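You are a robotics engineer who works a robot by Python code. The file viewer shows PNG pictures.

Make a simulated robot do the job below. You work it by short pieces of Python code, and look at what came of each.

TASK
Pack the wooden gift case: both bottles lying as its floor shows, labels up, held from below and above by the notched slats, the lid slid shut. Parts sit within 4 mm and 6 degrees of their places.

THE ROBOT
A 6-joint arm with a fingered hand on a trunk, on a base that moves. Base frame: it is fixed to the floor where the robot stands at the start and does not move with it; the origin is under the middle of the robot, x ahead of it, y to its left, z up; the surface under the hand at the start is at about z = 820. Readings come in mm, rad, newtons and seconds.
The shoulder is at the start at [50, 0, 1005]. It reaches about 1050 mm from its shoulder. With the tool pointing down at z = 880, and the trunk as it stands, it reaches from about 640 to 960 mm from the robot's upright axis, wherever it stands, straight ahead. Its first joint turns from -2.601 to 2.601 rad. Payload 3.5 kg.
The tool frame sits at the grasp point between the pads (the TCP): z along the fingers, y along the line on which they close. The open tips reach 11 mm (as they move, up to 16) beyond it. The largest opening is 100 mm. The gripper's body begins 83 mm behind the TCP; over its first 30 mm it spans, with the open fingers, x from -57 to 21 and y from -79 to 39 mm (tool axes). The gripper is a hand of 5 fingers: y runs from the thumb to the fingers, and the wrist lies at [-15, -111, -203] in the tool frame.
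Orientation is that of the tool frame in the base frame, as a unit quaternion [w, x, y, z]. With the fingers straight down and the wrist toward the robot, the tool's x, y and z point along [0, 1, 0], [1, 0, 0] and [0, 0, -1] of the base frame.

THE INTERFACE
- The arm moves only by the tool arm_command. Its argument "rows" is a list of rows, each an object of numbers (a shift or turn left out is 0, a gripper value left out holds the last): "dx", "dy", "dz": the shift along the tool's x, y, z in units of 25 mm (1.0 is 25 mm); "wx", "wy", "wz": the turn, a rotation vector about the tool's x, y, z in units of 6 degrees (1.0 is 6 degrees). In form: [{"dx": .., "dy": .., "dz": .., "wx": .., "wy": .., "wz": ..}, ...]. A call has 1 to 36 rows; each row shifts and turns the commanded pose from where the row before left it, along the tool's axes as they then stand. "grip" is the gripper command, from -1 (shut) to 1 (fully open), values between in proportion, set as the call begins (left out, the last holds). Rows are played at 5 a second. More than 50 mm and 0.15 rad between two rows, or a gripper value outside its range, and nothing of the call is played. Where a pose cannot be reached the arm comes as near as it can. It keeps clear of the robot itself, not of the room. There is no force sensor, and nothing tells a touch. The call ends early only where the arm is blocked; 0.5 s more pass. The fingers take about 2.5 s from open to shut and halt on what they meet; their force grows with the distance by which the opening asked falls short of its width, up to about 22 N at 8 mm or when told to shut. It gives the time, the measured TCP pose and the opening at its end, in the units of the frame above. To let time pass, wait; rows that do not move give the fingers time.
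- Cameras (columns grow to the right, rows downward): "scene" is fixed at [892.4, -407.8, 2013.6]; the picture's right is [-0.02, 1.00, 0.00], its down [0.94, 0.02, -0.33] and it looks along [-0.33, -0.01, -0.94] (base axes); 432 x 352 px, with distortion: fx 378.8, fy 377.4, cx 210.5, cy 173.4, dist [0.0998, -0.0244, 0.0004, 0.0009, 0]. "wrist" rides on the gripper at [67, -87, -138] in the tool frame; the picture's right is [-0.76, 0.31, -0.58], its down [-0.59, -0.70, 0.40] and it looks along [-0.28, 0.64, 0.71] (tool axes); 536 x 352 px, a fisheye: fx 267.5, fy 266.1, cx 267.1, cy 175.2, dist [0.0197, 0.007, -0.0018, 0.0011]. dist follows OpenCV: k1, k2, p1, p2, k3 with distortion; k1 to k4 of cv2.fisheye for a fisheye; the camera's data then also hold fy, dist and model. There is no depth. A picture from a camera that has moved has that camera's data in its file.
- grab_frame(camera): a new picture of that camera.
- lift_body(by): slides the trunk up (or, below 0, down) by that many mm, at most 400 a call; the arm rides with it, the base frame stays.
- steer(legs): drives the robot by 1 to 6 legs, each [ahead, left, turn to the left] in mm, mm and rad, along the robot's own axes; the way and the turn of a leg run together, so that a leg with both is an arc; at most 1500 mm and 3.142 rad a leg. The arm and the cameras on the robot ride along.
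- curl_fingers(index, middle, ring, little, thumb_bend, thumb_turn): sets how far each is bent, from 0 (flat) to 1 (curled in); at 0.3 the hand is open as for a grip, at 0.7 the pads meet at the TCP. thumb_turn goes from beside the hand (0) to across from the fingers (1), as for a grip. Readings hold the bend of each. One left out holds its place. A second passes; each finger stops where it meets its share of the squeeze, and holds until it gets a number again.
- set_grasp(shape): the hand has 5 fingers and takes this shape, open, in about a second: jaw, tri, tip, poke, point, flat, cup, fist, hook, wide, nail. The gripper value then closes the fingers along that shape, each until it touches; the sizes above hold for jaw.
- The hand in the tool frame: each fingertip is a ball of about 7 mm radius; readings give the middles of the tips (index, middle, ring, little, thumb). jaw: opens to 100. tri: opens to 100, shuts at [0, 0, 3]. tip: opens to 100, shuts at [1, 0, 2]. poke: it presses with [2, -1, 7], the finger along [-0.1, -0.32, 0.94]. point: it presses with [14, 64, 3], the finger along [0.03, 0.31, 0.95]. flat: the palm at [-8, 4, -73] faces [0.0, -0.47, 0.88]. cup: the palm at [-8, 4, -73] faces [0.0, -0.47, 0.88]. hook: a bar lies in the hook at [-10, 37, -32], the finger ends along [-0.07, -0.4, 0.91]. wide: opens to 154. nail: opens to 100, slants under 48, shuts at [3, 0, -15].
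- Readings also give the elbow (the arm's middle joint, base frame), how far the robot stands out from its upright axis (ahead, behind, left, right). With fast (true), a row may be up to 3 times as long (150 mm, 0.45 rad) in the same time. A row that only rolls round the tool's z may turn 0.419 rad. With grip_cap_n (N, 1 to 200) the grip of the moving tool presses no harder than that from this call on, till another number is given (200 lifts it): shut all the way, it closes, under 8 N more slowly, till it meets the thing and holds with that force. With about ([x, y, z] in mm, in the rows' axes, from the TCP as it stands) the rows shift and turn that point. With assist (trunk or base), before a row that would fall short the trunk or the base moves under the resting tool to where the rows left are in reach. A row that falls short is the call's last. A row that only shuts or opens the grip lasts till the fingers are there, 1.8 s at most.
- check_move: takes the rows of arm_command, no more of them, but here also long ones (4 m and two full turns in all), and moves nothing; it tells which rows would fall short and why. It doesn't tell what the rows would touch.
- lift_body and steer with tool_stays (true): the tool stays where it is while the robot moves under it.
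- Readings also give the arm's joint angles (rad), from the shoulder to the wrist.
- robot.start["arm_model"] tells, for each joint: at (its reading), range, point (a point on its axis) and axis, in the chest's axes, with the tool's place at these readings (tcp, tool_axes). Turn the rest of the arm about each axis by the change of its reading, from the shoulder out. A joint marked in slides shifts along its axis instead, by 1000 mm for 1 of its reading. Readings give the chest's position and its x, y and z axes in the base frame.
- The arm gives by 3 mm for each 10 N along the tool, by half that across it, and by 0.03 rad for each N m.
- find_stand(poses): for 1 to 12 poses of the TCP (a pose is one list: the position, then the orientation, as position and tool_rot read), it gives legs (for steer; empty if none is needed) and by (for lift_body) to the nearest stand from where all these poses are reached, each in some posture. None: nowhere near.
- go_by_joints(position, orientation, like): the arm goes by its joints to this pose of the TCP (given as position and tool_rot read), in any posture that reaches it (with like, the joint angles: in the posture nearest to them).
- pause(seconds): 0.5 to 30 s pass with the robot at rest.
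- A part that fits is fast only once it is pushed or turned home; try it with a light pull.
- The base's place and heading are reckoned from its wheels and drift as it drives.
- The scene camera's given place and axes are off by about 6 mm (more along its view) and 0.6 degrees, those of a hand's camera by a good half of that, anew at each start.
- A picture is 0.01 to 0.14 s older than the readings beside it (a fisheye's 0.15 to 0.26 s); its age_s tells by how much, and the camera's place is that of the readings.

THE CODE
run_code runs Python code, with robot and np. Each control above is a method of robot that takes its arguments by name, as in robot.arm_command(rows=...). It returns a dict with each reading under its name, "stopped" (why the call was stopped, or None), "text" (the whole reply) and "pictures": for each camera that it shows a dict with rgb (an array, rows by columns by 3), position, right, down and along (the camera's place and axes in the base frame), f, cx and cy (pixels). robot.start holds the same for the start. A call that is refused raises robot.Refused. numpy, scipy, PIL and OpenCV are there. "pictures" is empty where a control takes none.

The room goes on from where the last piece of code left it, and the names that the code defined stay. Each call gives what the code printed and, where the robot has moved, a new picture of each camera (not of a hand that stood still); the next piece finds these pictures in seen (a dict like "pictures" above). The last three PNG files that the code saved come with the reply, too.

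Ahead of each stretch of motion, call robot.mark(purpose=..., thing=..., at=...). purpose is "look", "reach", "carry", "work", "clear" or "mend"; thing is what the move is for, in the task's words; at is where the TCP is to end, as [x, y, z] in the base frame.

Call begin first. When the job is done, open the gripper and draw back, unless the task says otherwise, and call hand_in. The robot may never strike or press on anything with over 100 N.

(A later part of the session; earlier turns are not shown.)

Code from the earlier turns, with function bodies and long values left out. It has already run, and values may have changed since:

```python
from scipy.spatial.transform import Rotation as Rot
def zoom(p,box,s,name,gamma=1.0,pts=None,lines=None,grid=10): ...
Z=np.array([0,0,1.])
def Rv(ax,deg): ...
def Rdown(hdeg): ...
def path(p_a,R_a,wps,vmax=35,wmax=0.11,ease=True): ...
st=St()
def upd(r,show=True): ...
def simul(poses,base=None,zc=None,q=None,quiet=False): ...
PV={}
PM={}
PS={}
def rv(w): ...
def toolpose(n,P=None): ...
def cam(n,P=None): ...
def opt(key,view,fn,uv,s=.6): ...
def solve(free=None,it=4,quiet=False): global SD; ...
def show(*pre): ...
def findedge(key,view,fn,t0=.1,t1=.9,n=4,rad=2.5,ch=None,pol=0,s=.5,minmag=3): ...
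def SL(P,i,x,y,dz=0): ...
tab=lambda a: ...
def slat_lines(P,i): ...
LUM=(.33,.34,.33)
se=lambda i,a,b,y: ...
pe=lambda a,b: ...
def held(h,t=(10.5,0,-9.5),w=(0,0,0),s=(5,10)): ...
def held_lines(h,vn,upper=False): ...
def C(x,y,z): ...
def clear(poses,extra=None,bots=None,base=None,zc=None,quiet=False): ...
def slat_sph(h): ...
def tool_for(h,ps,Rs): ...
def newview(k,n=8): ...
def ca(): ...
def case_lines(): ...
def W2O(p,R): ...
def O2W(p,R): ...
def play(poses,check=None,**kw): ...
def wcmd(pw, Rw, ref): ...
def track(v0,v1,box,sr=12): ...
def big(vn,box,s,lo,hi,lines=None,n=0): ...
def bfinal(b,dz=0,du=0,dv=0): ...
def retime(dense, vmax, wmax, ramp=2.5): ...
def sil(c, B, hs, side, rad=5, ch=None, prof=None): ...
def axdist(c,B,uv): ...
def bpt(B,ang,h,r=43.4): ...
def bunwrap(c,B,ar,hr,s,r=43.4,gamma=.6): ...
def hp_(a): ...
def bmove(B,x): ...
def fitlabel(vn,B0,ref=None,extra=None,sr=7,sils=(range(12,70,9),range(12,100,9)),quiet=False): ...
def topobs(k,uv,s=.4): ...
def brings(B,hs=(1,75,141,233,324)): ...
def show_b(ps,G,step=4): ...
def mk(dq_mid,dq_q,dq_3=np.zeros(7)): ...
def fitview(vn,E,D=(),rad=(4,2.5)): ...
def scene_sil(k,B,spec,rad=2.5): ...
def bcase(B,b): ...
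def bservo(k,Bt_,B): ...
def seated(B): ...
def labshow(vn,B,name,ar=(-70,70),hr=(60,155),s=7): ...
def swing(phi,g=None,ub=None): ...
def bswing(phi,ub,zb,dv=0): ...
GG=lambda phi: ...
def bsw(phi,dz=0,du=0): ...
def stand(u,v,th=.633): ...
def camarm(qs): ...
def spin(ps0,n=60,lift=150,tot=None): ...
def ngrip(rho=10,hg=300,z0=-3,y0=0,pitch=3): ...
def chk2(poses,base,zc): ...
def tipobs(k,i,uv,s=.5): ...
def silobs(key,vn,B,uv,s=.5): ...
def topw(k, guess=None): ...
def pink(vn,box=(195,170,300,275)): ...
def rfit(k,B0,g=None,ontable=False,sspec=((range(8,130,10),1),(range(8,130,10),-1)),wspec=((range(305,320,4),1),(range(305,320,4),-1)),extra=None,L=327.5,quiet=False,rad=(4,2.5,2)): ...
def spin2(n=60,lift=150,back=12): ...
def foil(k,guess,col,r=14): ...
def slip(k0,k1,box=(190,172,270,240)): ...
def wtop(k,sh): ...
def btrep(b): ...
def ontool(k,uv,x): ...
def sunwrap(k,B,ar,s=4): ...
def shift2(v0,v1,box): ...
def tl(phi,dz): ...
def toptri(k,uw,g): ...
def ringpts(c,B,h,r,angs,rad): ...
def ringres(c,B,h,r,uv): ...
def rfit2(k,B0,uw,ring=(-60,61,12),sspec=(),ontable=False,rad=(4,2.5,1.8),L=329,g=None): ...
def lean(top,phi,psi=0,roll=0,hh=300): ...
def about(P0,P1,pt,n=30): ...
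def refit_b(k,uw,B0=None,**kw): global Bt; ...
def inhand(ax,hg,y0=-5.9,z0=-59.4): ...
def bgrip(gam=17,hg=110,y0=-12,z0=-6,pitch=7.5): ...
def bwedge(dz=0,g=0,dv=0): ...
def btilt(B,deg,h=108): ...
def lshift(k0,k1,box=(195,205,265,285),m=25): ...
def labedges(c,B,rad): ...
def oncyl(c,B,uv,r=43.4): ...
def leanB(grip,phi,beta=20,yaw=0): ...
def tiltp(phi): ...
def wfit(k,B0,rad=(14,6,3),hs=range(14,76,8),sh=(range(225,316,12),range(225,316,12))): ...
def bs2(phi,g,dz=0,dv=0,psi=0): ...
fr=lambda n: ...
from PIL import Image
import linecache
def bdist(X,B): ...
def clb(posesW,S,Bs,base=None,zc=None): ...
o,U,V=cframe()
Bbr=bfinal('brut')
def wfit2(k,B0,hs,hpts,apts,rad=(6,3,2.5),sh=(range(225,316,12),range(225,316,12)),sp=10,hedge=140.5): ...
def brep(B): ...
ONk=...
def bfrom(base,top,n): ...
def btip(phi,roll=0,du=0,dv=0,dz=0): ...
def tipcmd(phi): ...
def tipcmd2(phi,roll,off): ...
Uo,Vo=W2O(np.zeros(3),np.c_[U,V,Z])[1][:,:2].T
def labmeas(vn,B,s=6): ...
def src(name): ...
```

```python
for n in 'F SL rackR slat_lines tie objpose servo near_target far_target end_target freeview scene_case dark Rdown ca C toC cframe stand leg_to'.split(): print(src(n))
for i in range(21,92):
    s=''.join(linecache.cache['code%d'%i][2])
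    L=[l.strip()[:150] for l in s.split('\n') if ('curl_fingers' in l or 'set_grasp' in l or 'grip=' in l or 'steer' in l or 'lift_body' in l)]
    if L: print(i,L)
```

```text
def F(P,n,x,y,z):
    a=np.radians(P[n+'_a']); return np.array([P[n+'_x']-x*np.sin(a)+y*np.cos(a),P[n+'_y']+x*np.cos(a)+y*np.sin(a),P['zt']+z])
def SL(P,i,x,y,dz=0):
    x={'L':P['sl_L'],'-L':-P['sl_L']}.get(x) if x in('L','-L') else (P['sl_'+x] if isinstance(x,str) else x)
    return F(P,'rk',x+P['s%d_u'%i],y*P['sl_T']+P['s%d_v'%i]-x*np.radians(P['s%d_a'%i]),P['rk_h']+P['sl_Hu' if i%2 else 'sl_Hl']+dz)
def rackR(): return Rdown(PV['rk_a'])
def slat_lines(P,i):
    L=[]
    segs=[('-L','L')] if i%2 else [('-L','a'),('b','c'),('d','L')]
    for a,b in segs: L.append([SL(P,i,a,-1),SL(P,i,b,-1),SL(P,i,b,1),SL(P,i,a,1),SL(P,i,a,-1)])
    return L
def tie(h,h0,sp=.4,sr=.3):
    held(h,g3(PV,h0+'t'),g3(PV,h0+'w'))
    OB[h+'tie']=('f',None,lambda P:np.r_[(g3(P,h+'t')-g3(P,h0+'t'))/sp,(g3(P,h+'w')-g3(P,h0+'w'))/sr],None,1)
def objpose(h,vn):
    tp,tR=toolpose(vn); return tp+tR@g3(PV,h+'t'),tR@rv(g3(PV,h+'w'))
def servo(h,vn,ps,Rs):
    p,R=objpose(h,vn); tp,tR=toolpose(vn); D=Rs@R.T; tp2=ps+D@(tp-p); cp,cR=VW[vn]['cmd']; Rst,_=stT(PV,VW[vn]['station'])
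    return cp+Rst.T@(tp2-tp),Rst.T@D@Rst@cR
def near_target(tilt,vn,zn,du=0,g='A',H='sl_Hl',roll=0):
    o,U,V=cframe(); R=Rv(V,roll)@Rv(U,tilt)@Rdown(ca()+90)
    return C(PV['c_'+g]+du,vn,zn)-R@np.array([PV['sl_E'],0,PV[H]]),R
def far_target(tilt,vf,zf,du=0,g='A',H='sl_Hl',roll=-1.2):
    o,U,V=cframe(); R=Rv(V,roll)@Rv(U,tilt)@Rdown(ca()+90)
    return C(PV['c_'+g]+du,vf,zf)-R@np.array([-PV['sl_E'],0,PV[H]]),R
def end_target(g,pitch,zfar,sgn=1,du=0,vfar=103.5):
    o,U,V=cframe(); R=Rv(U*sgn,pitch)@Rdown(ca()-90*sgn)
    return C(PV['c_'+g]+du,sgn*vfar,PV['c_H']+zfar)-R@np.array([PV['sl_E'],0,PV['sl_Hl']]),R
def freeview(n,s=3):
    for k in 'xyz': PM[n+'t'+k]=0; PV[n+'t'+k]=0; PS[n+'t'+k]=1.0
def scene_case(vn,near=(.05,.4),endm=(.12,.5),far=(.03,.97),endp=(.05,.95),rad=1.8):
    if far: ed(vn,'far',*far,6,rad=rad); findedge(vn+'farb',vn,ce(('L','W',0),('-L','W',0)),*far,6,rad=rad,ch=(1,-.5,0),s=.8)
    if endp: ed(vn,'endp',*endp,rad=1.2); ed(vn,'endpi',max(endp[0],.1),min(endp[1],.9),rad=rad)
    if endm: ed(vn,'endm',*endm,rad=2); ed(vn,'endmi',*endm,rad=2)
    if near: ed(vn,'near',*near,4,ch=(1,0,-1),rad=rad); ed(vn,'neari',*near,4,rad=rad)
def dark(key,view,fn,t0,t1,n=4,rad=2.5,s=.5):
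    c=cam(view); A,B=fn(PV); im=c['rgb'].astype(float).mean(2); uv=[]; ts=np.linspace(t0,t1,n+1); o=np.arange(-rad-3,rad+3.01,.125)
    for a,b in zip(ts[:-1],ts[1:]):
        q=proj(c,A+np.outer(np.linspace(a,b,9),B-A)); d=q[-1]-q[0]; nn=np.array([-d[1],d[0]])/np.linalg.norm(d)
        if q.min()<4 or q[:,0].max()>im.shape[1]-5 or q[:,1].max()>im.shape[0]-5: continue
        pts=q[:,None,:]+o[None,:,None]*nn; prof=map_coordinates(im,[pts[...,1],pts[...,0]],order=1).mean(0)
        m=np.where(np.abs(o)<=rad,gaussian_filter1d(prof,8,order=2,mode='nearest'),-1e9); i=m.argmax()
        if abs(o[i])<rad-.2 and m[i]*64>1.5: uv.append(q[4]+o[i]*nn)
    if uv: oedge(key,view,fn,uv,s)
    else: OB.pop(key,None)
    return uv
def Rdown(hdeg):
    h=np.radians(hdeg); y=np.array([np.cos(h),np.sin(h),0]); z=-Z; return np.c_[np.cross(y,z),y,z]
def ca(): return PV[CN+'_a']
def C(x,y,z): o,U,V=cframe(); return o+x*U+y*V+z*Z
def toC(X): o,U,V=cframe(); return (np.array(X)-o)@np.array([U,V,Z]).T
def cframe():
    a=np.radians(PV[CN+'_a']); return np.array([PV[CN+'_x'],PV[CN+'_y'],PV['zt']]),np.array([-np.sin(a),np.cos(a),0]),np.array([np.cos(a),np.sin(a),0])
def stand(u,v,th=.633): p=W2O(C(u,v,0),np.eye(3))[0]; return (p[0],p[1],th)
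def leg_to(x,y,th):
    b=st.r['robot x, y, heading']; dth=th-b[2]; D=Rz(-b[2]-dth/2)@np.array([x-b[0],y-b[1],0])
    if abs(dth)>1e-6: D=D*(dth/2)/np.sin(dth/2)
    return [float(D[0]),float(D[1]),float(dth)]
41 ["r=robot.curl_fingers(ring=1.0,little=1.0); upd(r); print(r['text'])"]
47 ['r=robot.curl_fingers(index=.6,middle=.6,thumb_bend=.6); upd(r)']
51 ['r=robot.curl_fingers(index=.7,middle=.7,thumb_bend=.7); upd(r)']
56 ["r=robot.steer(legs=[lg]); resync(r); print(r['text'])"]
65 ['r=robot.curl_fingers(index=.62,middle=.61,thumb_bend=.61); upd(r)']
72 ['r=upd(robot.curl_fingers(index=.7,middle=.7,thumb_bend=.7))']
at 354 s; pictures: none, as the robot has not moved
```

```python
def rackpose(i,up=0,tx=2,tz=-12):
    R=Rdown(PV['rk_a']+PV['s%d_a'%i]); return SL(PV,i,0.,0)-R@np.array([tx,-.5,tz])+Z*up,R
Ph=W2O(*rackpose(1,38)); print(Ph[0])
p1=(st.cp+Z*32-Vo*1.2,st.cR); p2=(st.cp+Z*95-Vo*9-Uo*3,st.cR)
p3=(.55*p2[0]+.45*Ph[0]+Z*50,Rot.from_rotvec(.6*Rot.from_matrix(Ph[1]@st.cR.T).as_rotvec()).as_matrix()@st.cR)
dense=[(st.cp,st.cR)]+path(st.cp,st.cR,[p1,p2,p3,(Ph[0]+Z*22-Uo*25,Ph[1]),Ph],2,.01,ease=False)
dist=np.r_[0,np.cumsum(np.linalg.norm(np.diff([d[0] for d in dense],axis=0),axis=1))]
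ps=retime(dense,np.interp(dist,[0,25,90,140,dist[-1]-60,dist[-1]],[8,14,26,42,42,18]),.1,2.5); qs=simul(ps); print(camarm(qs).min())
dW=[O2W(*p) for p in dense]; clear(dW,ONk[:10],bots={}); clb(dW,ONk,{'brut':Bbr})
print([clear([P],ONk[:10],bots={},quiet=True)['held/case'][0] for P in dW[:60:5]])
```

```text
[683.8  -31.16 905.25]
n 21 min margins [1.37 0.63 9.   0.23 2.44 1.11 2.26] min|q6| 0.54 end q [ 0.45  1.41  0.    0.16 -0.43 -0.89  0.74] max step [0.08 0.04 0.   0.02 0.09 0.04 0.12]
49.381398168194735
{'hand/case': (7.8, 5, 8), 'held/case': (3.5, 1, 5), 'held/table': (35.1, 0, 3), 'held/rack': (15.7, 269, 0)}
{'hand/brut': (7.3, 0, 8), 'fing/brut': (-1.3, 0, 7)}
[3.5, 3.7, 4.1, 4.6, 6.3, 12.9, 13.5, 14.4, 18.2, 22.5, 24.5, 23.9]
at 354 s; pictures: none, as the robot has not moved
```

```python
robot.mark(purpose='reach',thing='upper notched slat',at=W2O(*rackpose(1))[0].tolist())
play(ps)
upd(robot.curl_fingers(index=.6,middle=.6,ring=1,little=1,thumb_bend=.6,thumb_turn=1))
newview(142)
print(labmeas('s142',bfinal('rose',-.5)),labmeas('s142',bfinal('brut',-.5)),'case',shift2('s135','s142',(190,190,215,230)))
zoom(cam('w142'),(0,0,536,352),2.3,'a.png',0.7,lines=slat_lines(PV,1)+slat_lines(PV,3),grid=50);
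zoom(cam('s142'),(80,105,235,230),8,'b.png',gamma=.7,grid=20);
```

```text
t 358.4 stopped None pos [680.4 -31.7 906.8] err [-3.4  -0.54  1.55] rot err deg [-0.18 -0.27 -0.05] gap 72.5
 q [0.438, 1.41, 0.0, 0.154, -0.438, -0.887, 0.757] chest [-78.9, -177.5, 1209.4] base [-80.5, -175.6, 0.665]
 tips [[6.1, 39.9, 4.9], [-11.1, 35.3, 3.7], [-28.2, 35.1, 0.5], [-31.3, -19.1, -54.8], [-11.5, -45.7, 2.8]] bend [0.43, 0.48, 0.48, 1.0, 0.3, 1.0]
t 360.5 stopped None pos [681.4 -31.7 905.8] err [-2.4  -0.54  0.55] rot err deg [-0.1   0.21 -0.05] gap 28.9
 q [0.44, 1.41, 0.0, 0.155, -0.433, -0.894, 0.75] chest [-78.9, -177.5, 1209.4] base [-80.5, -175.6, 0.665]
 tips [[5.6, 23.1, 4.6], [-10.3, 19.3, 4.1], [-22.7, -23.9, -32.0], [-31.3, -19.1, -54.8], [-0.2, -20.6, 3.6]] bend [0.55, 0.6, 0.91, 1.0, 0.6, 1.0]
(array([139.5,  72.3, 139.3,  72.5]), np.float64(-1.5833333333333428)) (array([140.7,  73.8, 141. ,  73.7]), np.float64(-0.2083333333333286)) case (array([ 0.4, -0.5]), 0.692)
at 360 s; pictures: scene, wrist, a.png, b.png
```

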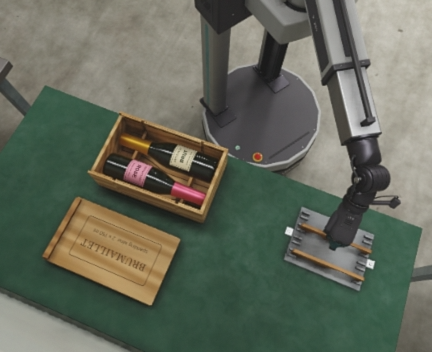

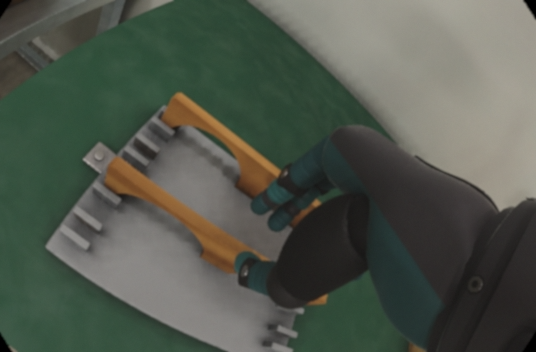

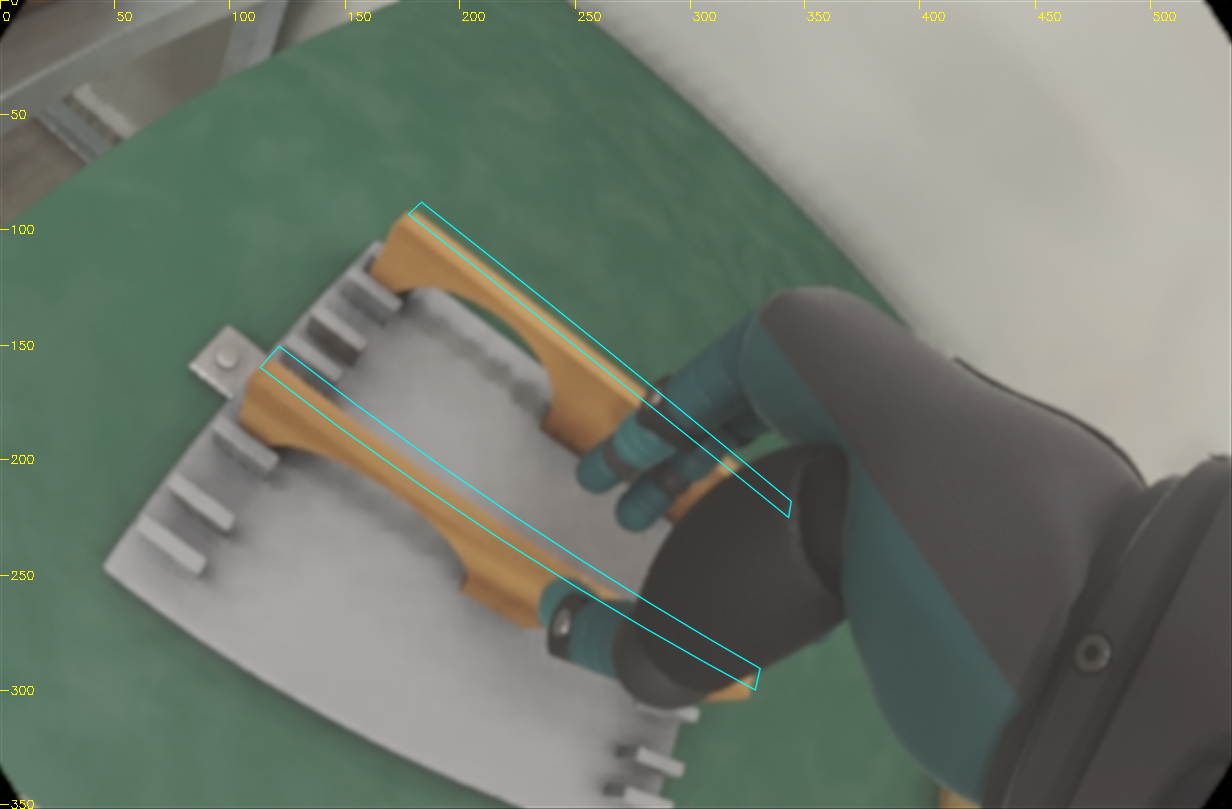

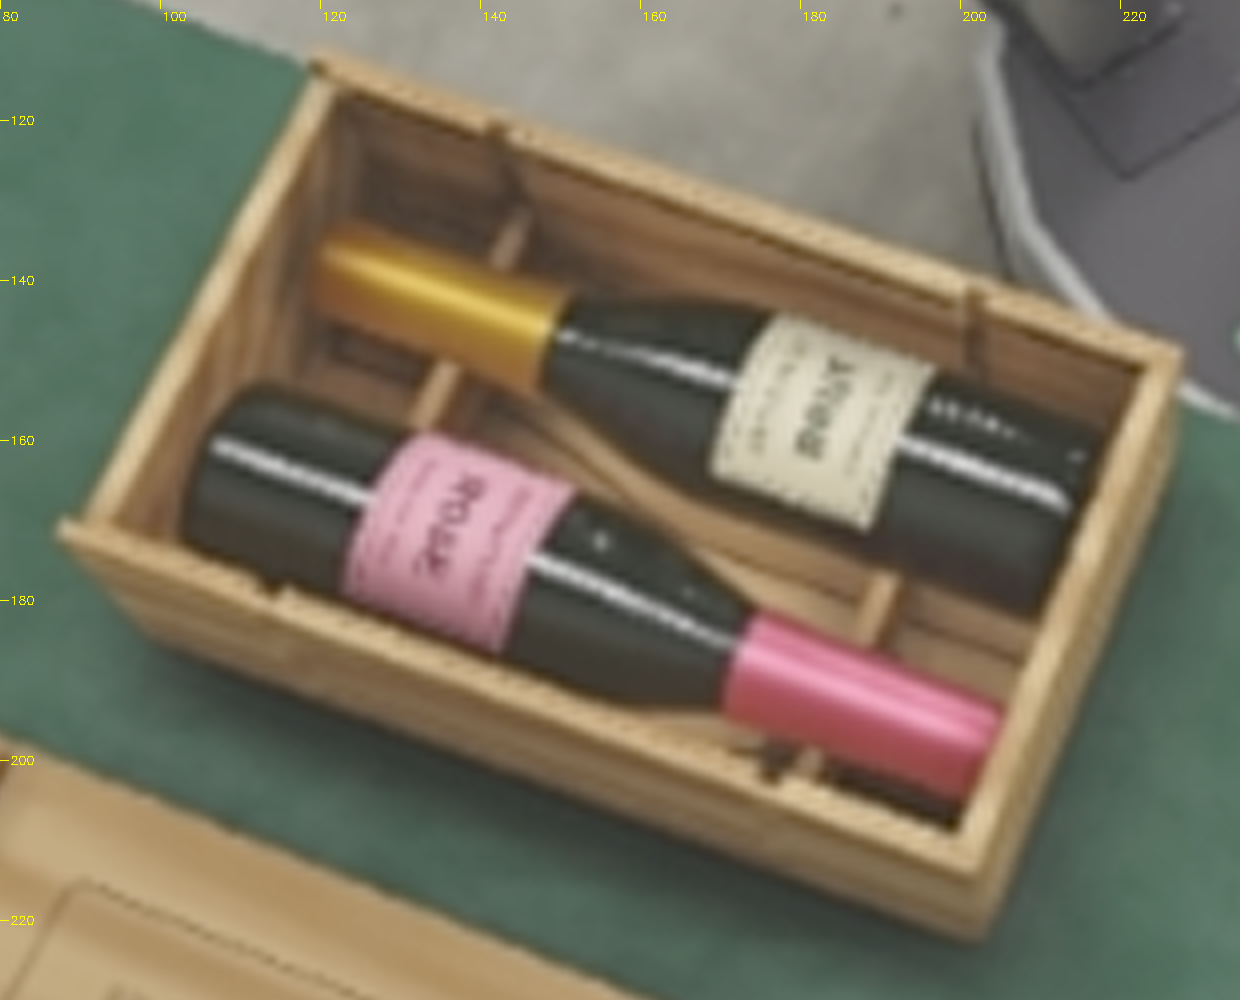

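```python
for nm,box in (('corner -u far',(84,160,104,184)),('corner -u near',(112,106,134,124)),('corner +u far',(192,212,212,228)),('brut label',(168,146,184,166)),('rose label',(124,158,150,185)),('rack',(285,235,330,275))):
    print(nm,shift2('s141','s142',box),shift2('s135','s142',box))
a=labshow('s142',bfinal('rose',-.5),'a.png',ar=(-90,90),hr=(55,160),s=5); b=labshow('s142',bfinal('brut',-.5),'a.png',ar=(-90,90),hr=(55,160),s=5)
Image.fromarray(np.vstack([a,b])).save('a.png')
a=big('w142',(95,135,145,195),10,0,220,slat_lines(PV,1)); b=big('w142',(150,80,200,140),10,0,220,slat_lines(PV,3)); c=big('w142',(290,270,340,330),10,0,220,slat_lines(PV,1))
Image.fromarray(np.hstack([a,b,c])).save('tmp.png')
```

```text
corner -u far (array([0.1, 0. ]), 0.996) (array([0.8, 0.1]), 0.66)
corner -u near (array([0., 0.]), 0.999) (array([-0.2,  0.5]), 0.648)
corner +u far (array([ 0. , -0.1]), 0.991) (array([ 0.2, -0.5]), 0.991)
brut label (array([ 0.1, -0.1]), 0.994) (array([ 0.1, -0.3]), 0.988)
rose label (array([ 0.1, -0.1]), 0.996) (array([-4., -4.]), 0.558)
rack (array([-0.1,  0. ]), 0.944) (array([-0.1,  0. ]), 0.944)
at 360 s; pictures: a.png, tmp.png
```

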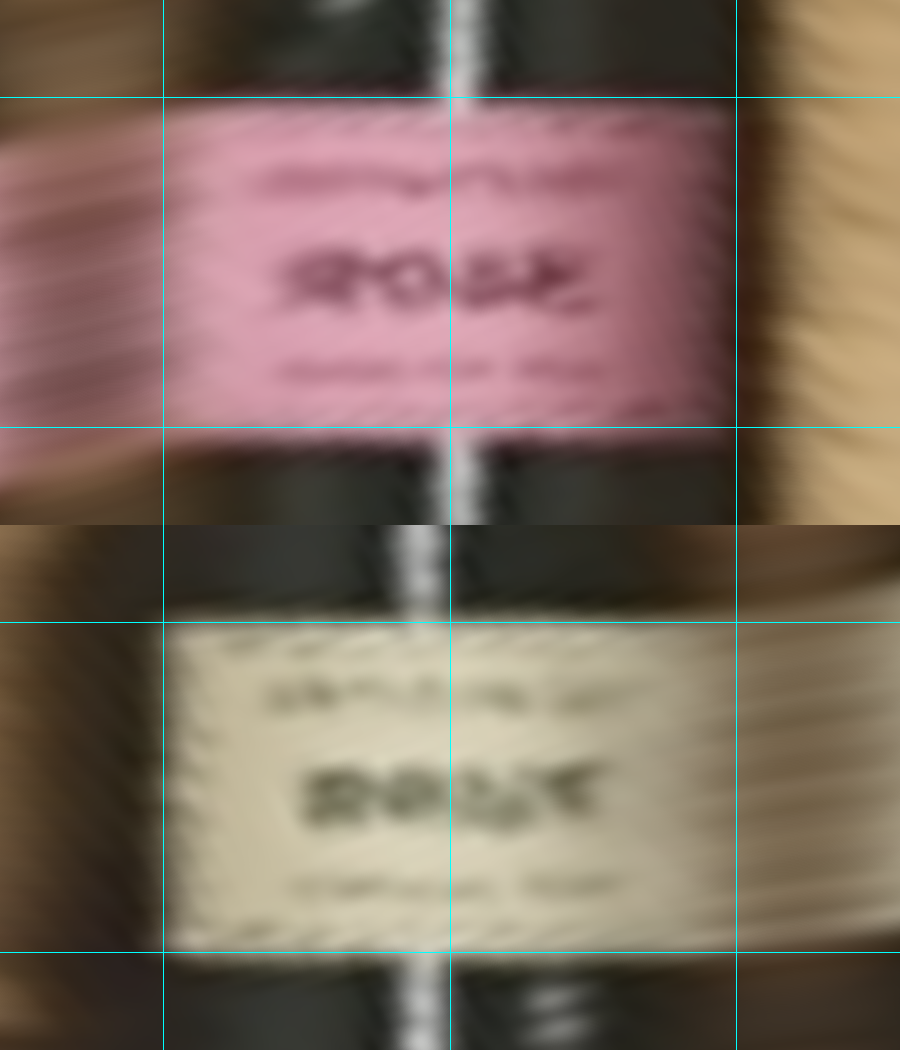

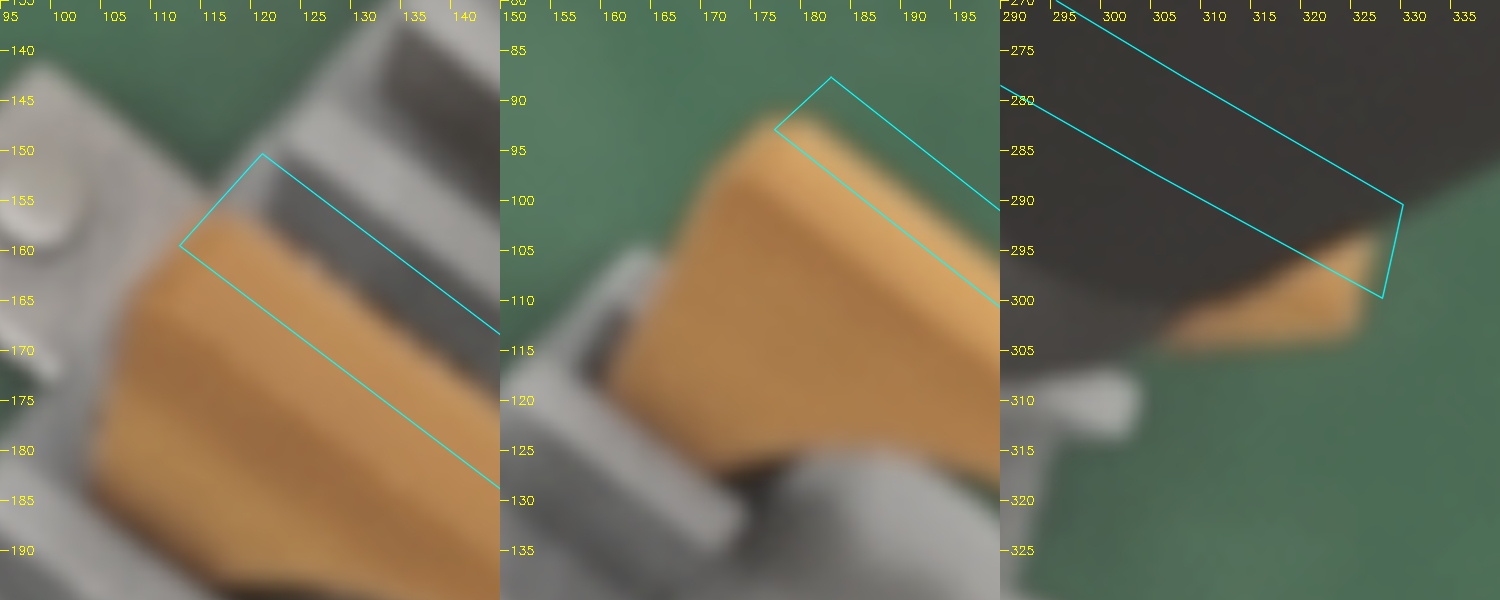

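```python
for k in 'xy': PS['w142t'+k]=5
PS['w142wz']=.5
opt('w142a','w142',lambda P:SL(P,1,101.5,-1),(109.5,164.8),1); opt('w142b','w142',lambda P:SL(P,3,101.5,1),(179.5,91),1); opt('w142c','w142',lambda P:SL(P,1,-102,-1),(325.5,303.3),1)
solve(lambda n:n.startswith('w142'),quiet=True)
for i,t0,t1 in ((1,.55,.95),(3,.5,.95)):
    print(len(findedge('w142s%df'%i,'w142',se(i,'-L','L',1),t0,t1,rad=2.5,ch=(1,0,-1))),len(findedge('w142s%dn'%i,'w142',se(i,'-L','L',-1),t0,t1,ch=LUM,rad=2)))
findedge('w142pn','w142',pe((-1,-1),(1,-1)),.35,.95,rad=3); findedge('w142pe','w142',pe((1,-1),(1,1)),.01,.2,2,rad=3); opt('w142tab','w142',tab(1),(98.7,155.3),1)
solve(lambda n:n.startswith('w142')); show('w142')
tp,tR=toolpose('w142'); print(tR.T@(SL(PV,1,0.,0)-tp))
zoom(cam('w142'),(30,70,350,352),3.6,'a.png',0.7,lines=slat_lines(PV,1)+slat_lines(PV,3),grid=50);
Pg=wcmd(*rackpose(1),'w142'); print(Pg[0]-st.cp,np.degrees(Rot.from_matrix(Pg[1]@st.cR.T).as_rotvec()))
```

```text
4 3
4 4
rms 0.64 worst [('w139endp', np.float64(1.4)), ('w139endpi2', np.float64(1.0)), ('w135c2', np.float64(0.9)), ('w142b', np.float64(0.8)), ('w135far', np.float64(0.8)), ('w142a', np.float64(0.7))]
w142tx=4.42±0.25  w142wx=0.02±0.11  w142ty=-1.55±0.29  w142wy=-0.08±0.10  w142tz=1.07±0.30  w142wz=-0.24±0.15
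[ 3.64 -2.69 27.27]
[ -1.51   2.22 -39.27] [ 0.1  -0.07  0.28]
at 360 s; pictures: a.png
```

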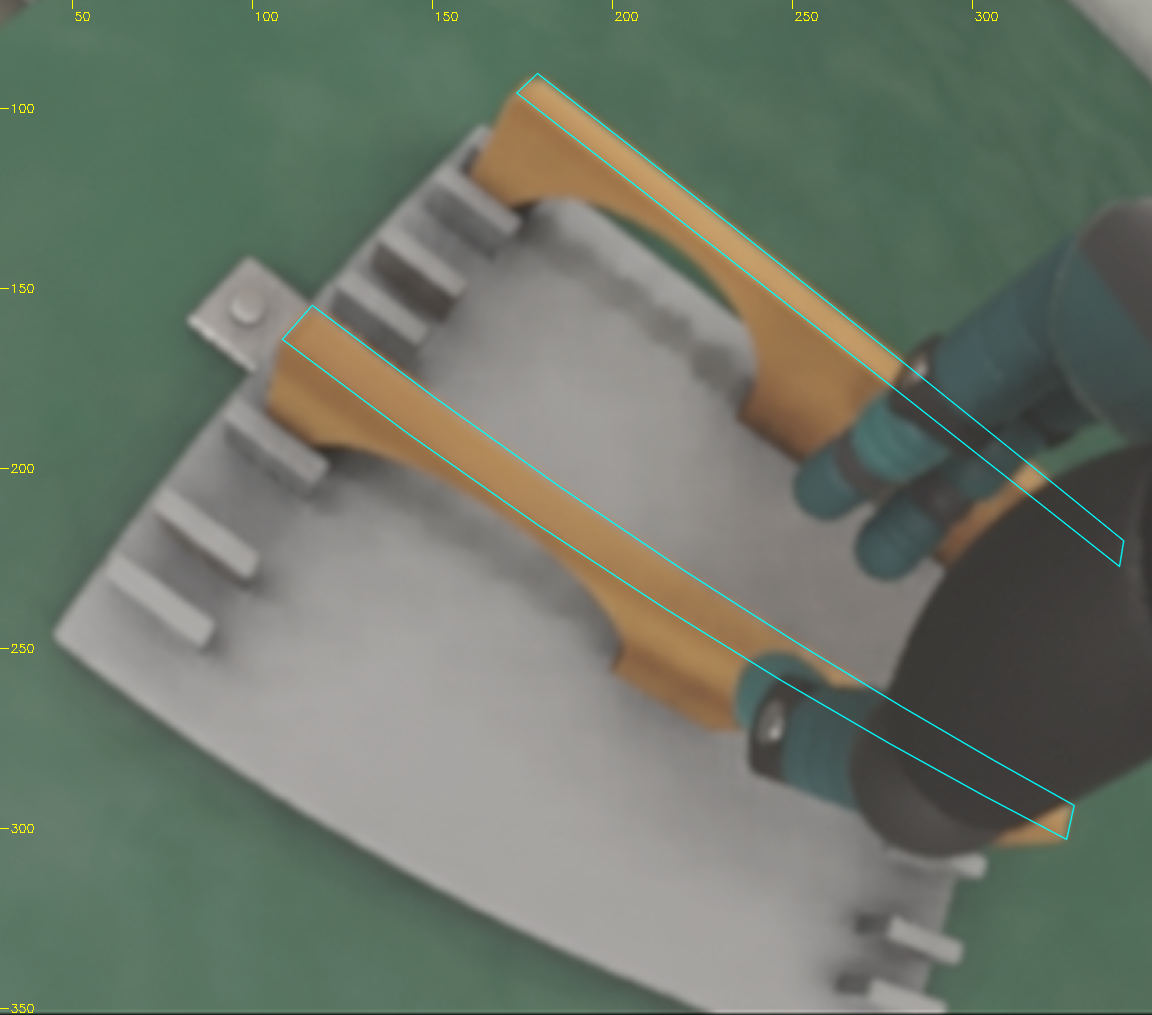

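```python
ps=retime([(st.cp,st.cR)]+path(st.cp,st.cR,[(Pg[0]+Z*22,Pg[1]),Pg],1,.01,ease=False),11,.05,1.5); print(len(ps))
play(ps,check=False)
newview(143)
for k in 'xy': PS['w143t'+k]=2; PM['w143t'+k]+=PV['w142t'+k]-PM['w142t'+k]; PV['w143t'+k]=PM['w143t'+k]
def rackfit(vn,idx=((1,.6,.95),(3,.55,.95))):
    for rr in (4,2):
        for i,t0,t1 in idx:
            findedge(vn+'s%df'%i,vn,se(i,'-L','L',1),t0,t1,rad=rr,ch=(1,0,-1)); findedge(vn+'s%dn'%i,vn,se(i,'-L','L',-1),t0,t1,ch=LUM,rad=min(rr,2))
        findedge(vn+'pn',vn,pe((-1,-1),(1,-1)),.35,.95,rad=rr+1); findedge(vn+'pe',vn,pe((1,-1),(1,1)),.01,.2,2,rad=rr+1)
        solve(lambda n:n.startswith(vn),quiet=True,it=2)
    show(vn)
rackfit('w143'); tp,tR=toolpose('w143'); print(tR.T@(SL(PV,1,0.,0)-tp),np.degrees(Rot.from_matrix(tR.T@rackpose(1)[1]).as_rotvec()))
zoom(cam('w143'),(30,50,390,352),3.3,'a.png',0.7,lines=slat_lines(PV,1)+slat_lines(PV,3),grid=50);
```

```text
6
t 362.2 stopped None pos [678.7 -30.4 866.9] err [-3.59 -1.46  0.93] rot err deg [-0.23  0.13  0.15] gap 28.9
 q [0.438, 1.351, 0.0, 0.162, -0.45, -0.836, 0.775] chest [-78.9, -177.5, 1209.4] base [-80.5, -175.6, 0.665]
 tips [[5.6, 23.1, 4.6], [-10.3, 19.3, 4.1], [-23.4, -21.8, -48.6], [-31.9, -19.1, -56.0], [-0.2, -20.6, 3.6]] bend [0.55, 0.6, 0.99, 1.0, 0.6, 1.0]
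w143tx=5.18±0.24  w143wx=0.02±0.11  w143ty=-1.21±0.27  w143wy=-0.11±0.10  w143tz=1.52±0.26  w143wz=-0.02±0.11
[  2.08  -0.98 -11.09] [0.05 0.11 0.38]
at 362 s; pictures: scene, wrist, a.png
```

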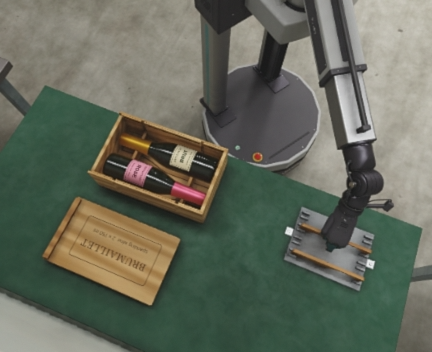

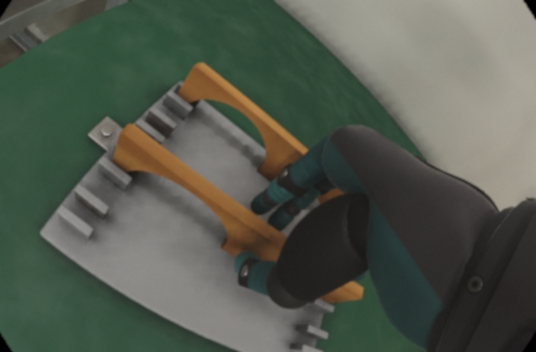

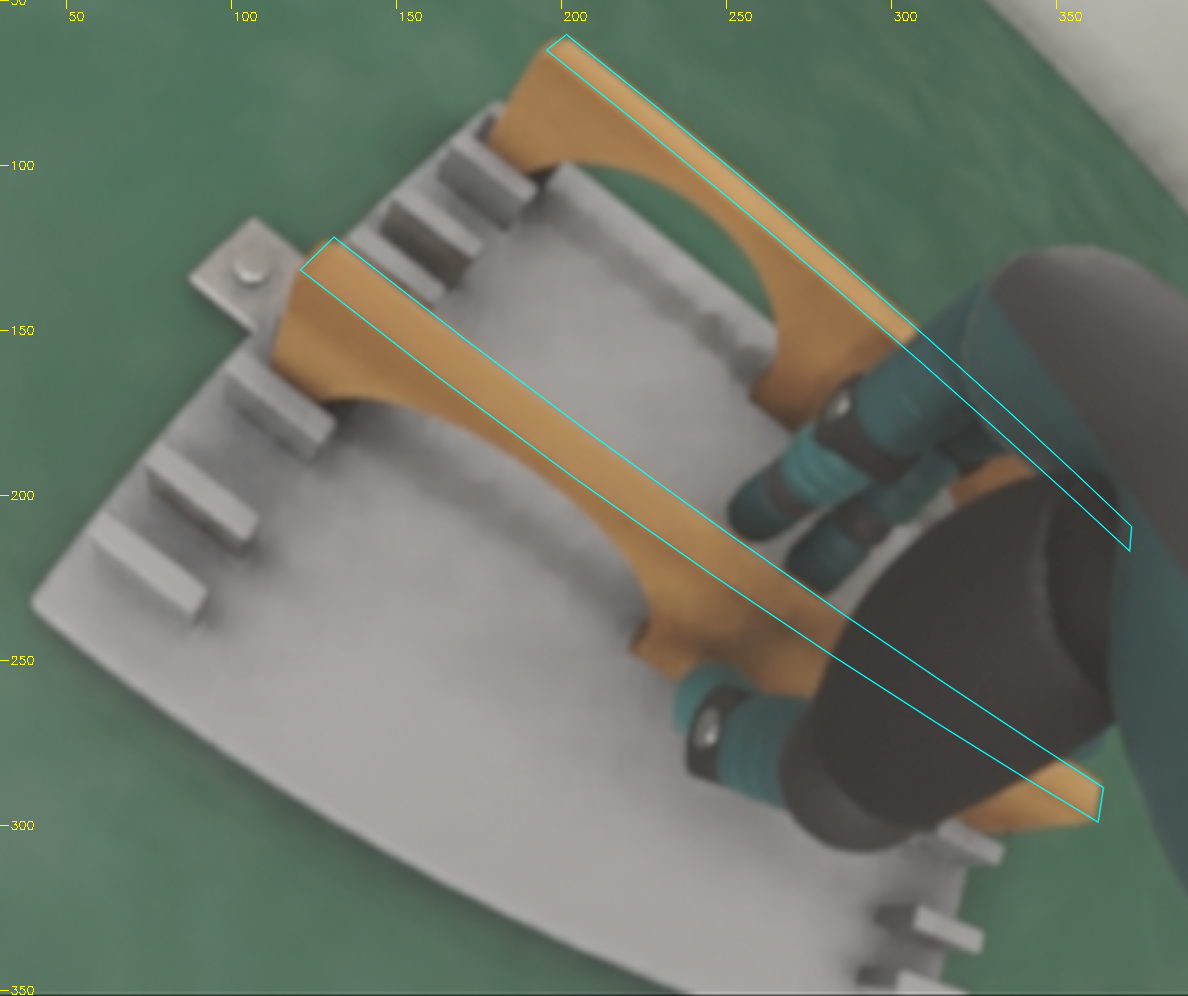

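```python
upd(robot.curl_fingers(index=.7,middle=.7,ring=1,little=1,thumb_bend=.7,thumb_turn=1))
newview(144)
print(track('w143','w144',(112,118,140,150),8),track('w143','w144',(345,280,370,305),8))
zoom(cam('w144'),(30,50,390,352),3.3,'a.png',0.7,grid=50);
```

```text
t 363.5 stopped None pos [678.5 -30.7 867. ] err [-3.79 -1.76  1.03] rot err deg [-0.23  0.13  0.15] gap 5.5
 q [0.438, 1.351, 0.0, 0.161, -0.45, -0.836, 0.775] chest [-78.9, -177.6, 1209.4] base [-80.5, -175.6, 0.665]
 tips [[7.1, 9.2, 2.0], [-10.8, 8.5, 4.9], [-23.4, -21.8, -48.6], [-31.9, -19.1, -56.0], [0.7, -10.8, 2.4]] bend [0.7, 0.68, 0.99, 1.0, 0.69, 1.0]
(0.0, -0.75, 0.99) (0.25, 0.5, 0.96)
at 363 s; pictures: scene, wrist, a.png
```

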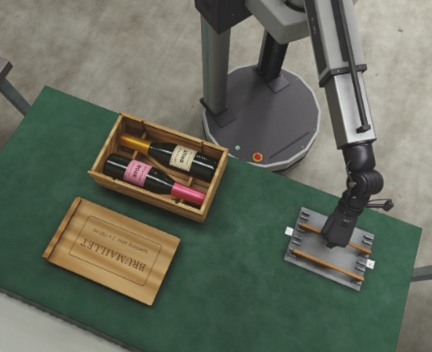

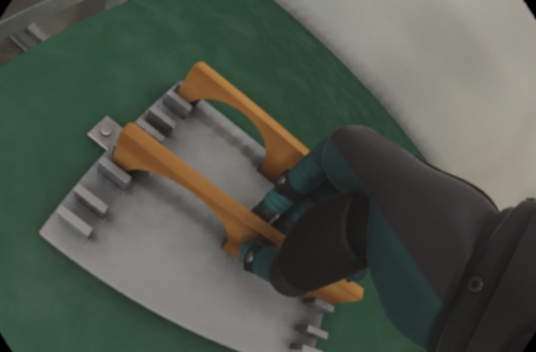

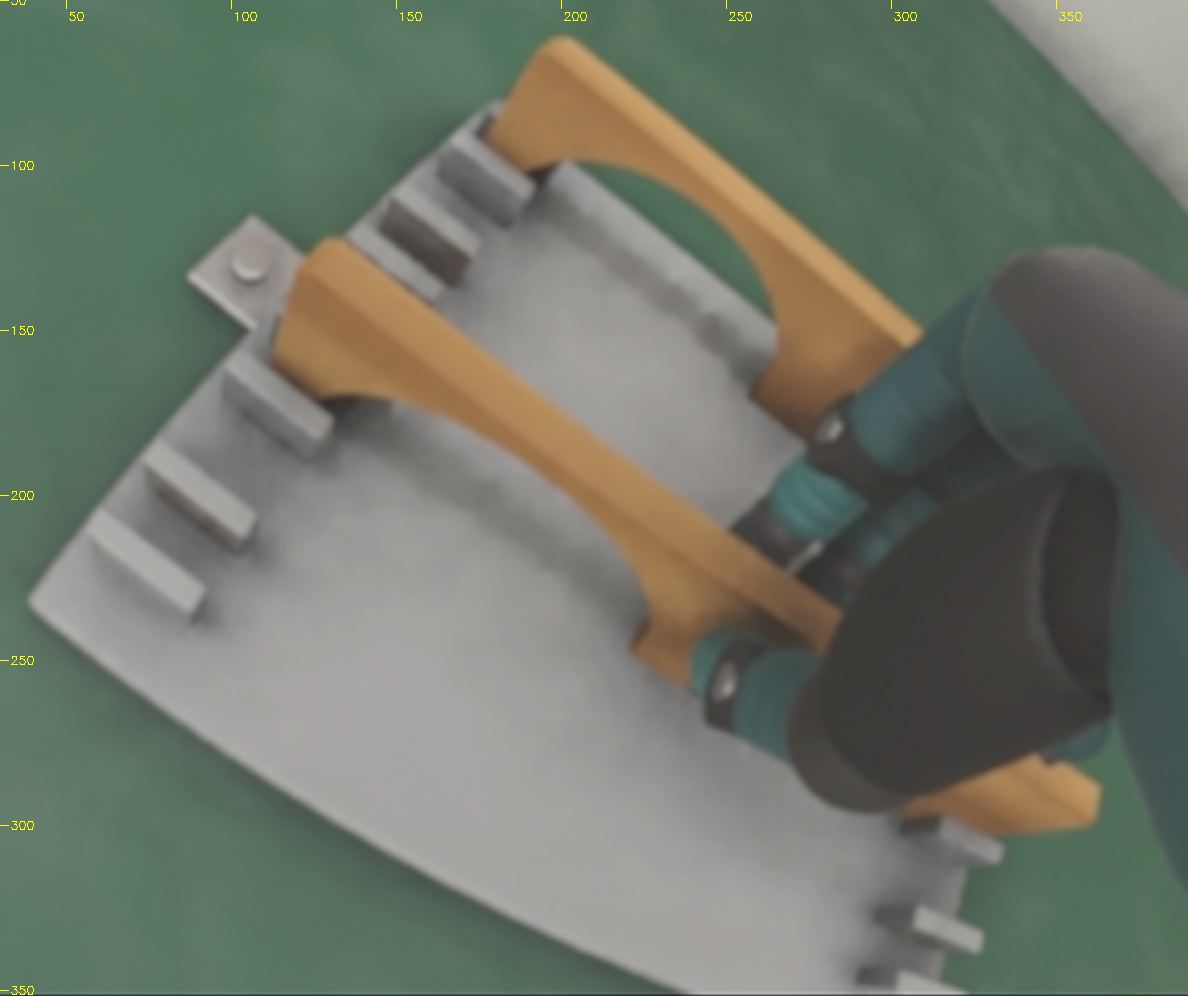

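```python
held('u1',(2.1,-.7,-11.1),(0,0,0),s=(3,5))
def uslat(g,zb,sgn=1,du=0,dv=0,tilt=0):
    R=Rv(U,tilt)@Rdown(ca()-90*sgn); return C(PV['c_'+g]+du,dv,zb)-R@np.array([0,0,PV['sl_Hu']]),R
PB=W2O(*tool_for('u1',*uslat('B',143)))
Rm=lambda t:Rot.from_rotvec(t*Rot.from_matrix(PB[1]@st.cR.T).as_rotvec()).as_matrix()@st.cR
L=lambda t,z:np.r_[(st.cp*(1-t)+PB[0]*t)[:2],z]
wps=[(st.cp+Z*22,st.cR),(L(.03,935),Rm(.02)),(L(.25,1015),Rm(.3)),(L(.6,1035),Rm(.72)),(L(.93,PB[0][2]+14),Rm(.98)),PB]
dense=[(st.cp,st.cR)]+path(st.cp,st.cR,wps,2,.006,ease=False)
dist=np.r_[0,np.cumsum(np.linalg.norm(np.diff([d[0] for d in dense],axis=0),axis=1))]
ps=retime(dense,np.interp(dist,[0,20,70,140,dist[-1]-90,dist[-1]],[8,12,28,42,42,16]),.11,2.5); qs=simul(ps); print(camarm(qs).min())
clear([O2W(*p) for p in ps[6:]],slat_sph('u1'),bots={}); print([clear([O2W(*p)],slat_sph('u1'),bots={},quiet=True)['held/rack'][0] for p in ps[:9]])
robot.mark(purpose='carry',thing='upper notched slat',at=W2O(*tool_for('u1',*uslat('B',57.6)))[0].tolist())
play(ps)
newview(145)
zoom(cam('w145'),(30,30,420,352),3.1,'a.png',0.7,lines=held_lines('u1','w145',True)+case_lines(),grid=50);
zoom(cam('s145'),(80,90,200,200),8,'b.png',gamma=.7,grid=20,lines=held_lines('u1','w145',True));
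```

```text
n 31 min margins [1.24 0.69 9.   0.36 2.24 0.61 1.7 ] min|q6| 0.83 end q [ 1.33  1.57  0.    0.18 -0.62 -1.36  1.29] max step [0.05 0.03 0.   0.01 0.02 0.05 0.04]
49.38139816819471
{'held/case': (15.3, 24, 1), 'held/rack': (29.6, 0, 5)}
[-10.9, -10.9, -10.9, -10.4, -8.4, 11.9, 29.6, 46.2, 61.8]
t 370.8 stopped None pos [ 453.7 -661.1 1001.9] err [-3.58 -1.74 -2.3 ] rot err deg [ 0.14  0.01 -0.08] gap 5.5
 q [1.328, 1.566, 0.0, 0.173, -0.616, -1.36, 1.29] chest [-79.8, -178.9, 1208.8] base [-80.5, -175.6, 0.665]
 tips [[7.1, 9.2, 2.0], [-11.7, 7.3, 4.2], [-23.4, -21.8, -48.6], [-32.7, -19.5, -56.1], [0.7, -10.8, 2.4]] bend [0.7, 0.68, 0.99, 1.0, 0.68, 1.0]
at 371 s; pictures: scene, wrist, a.png, b.png
```

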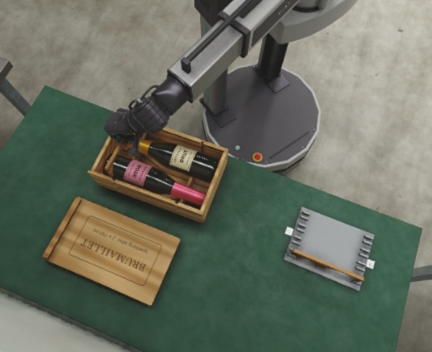

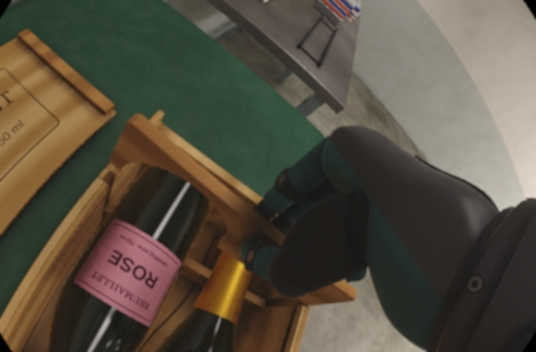

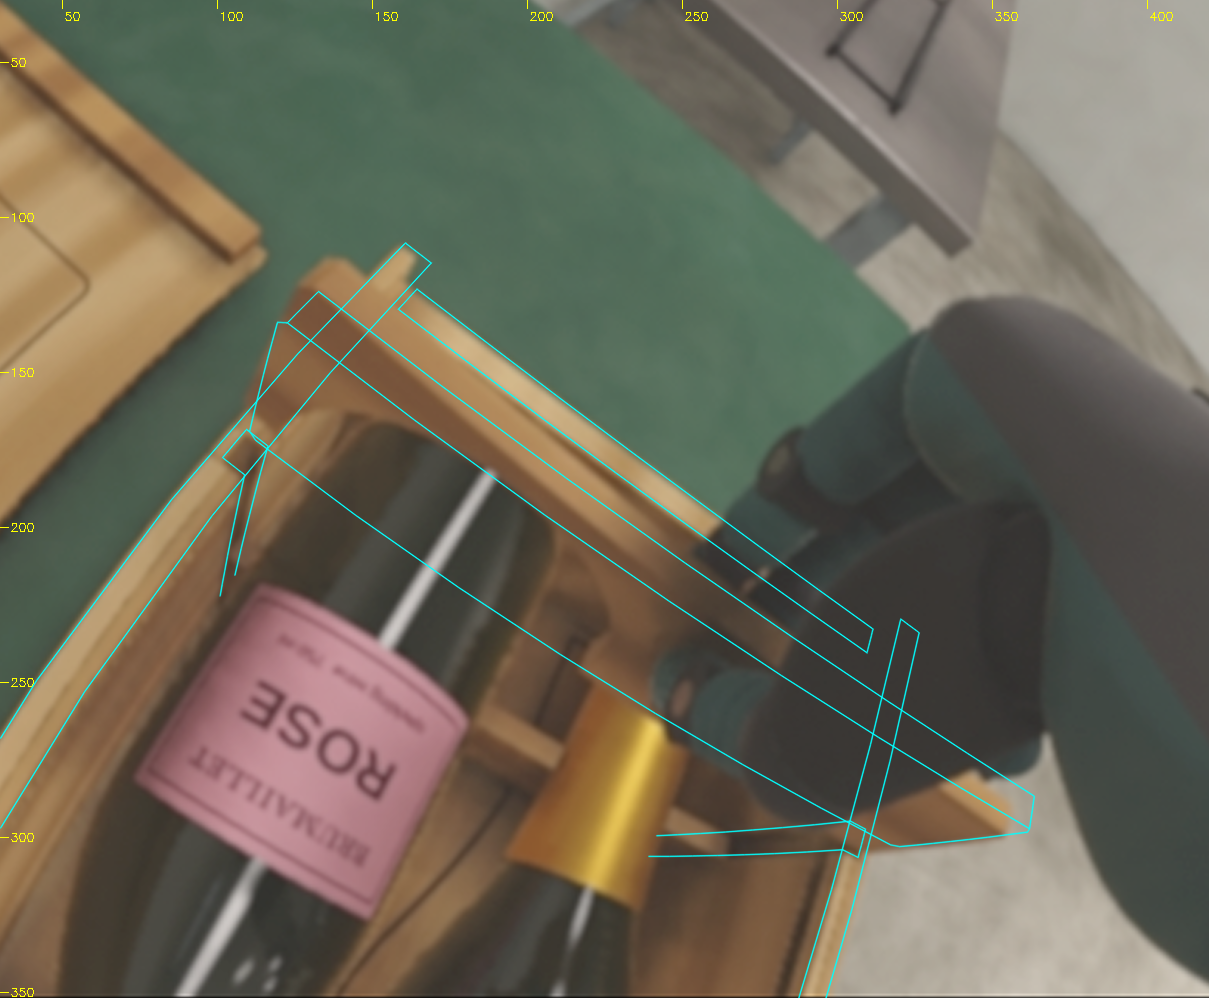

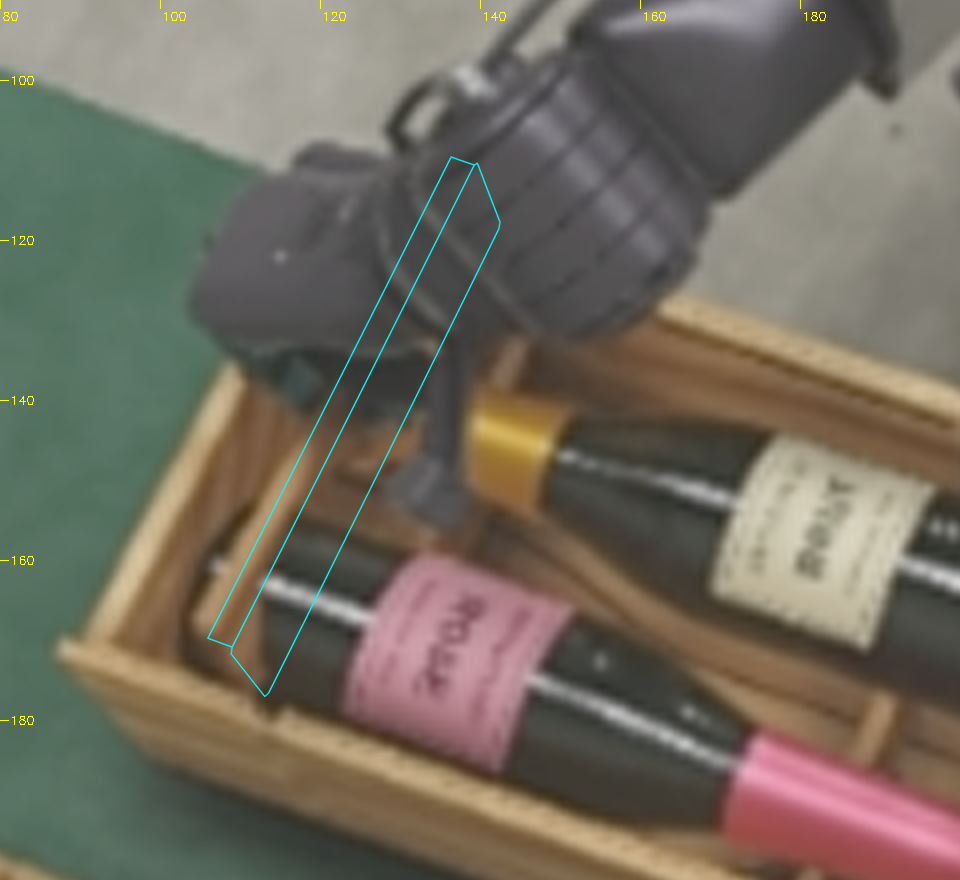

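```python
a=big('w145',(95,105,165,195),9,0,190); b=big('w145',(290,265,365,355),9,0,190)
Image.fromarray(np.hstack([a,b])).save('a.png')
a=big('w145',(190,195,260,285),9,0,150); b=big('w144',(95,105,170,195),9,30,200)
Image.fromarray(np.hstack([a,b])).save('b.png')
big('s145',(95,135,135,185),20,0,220);
```

```text
at 371 s; pictures: a.png, b.png, tmp.png
```

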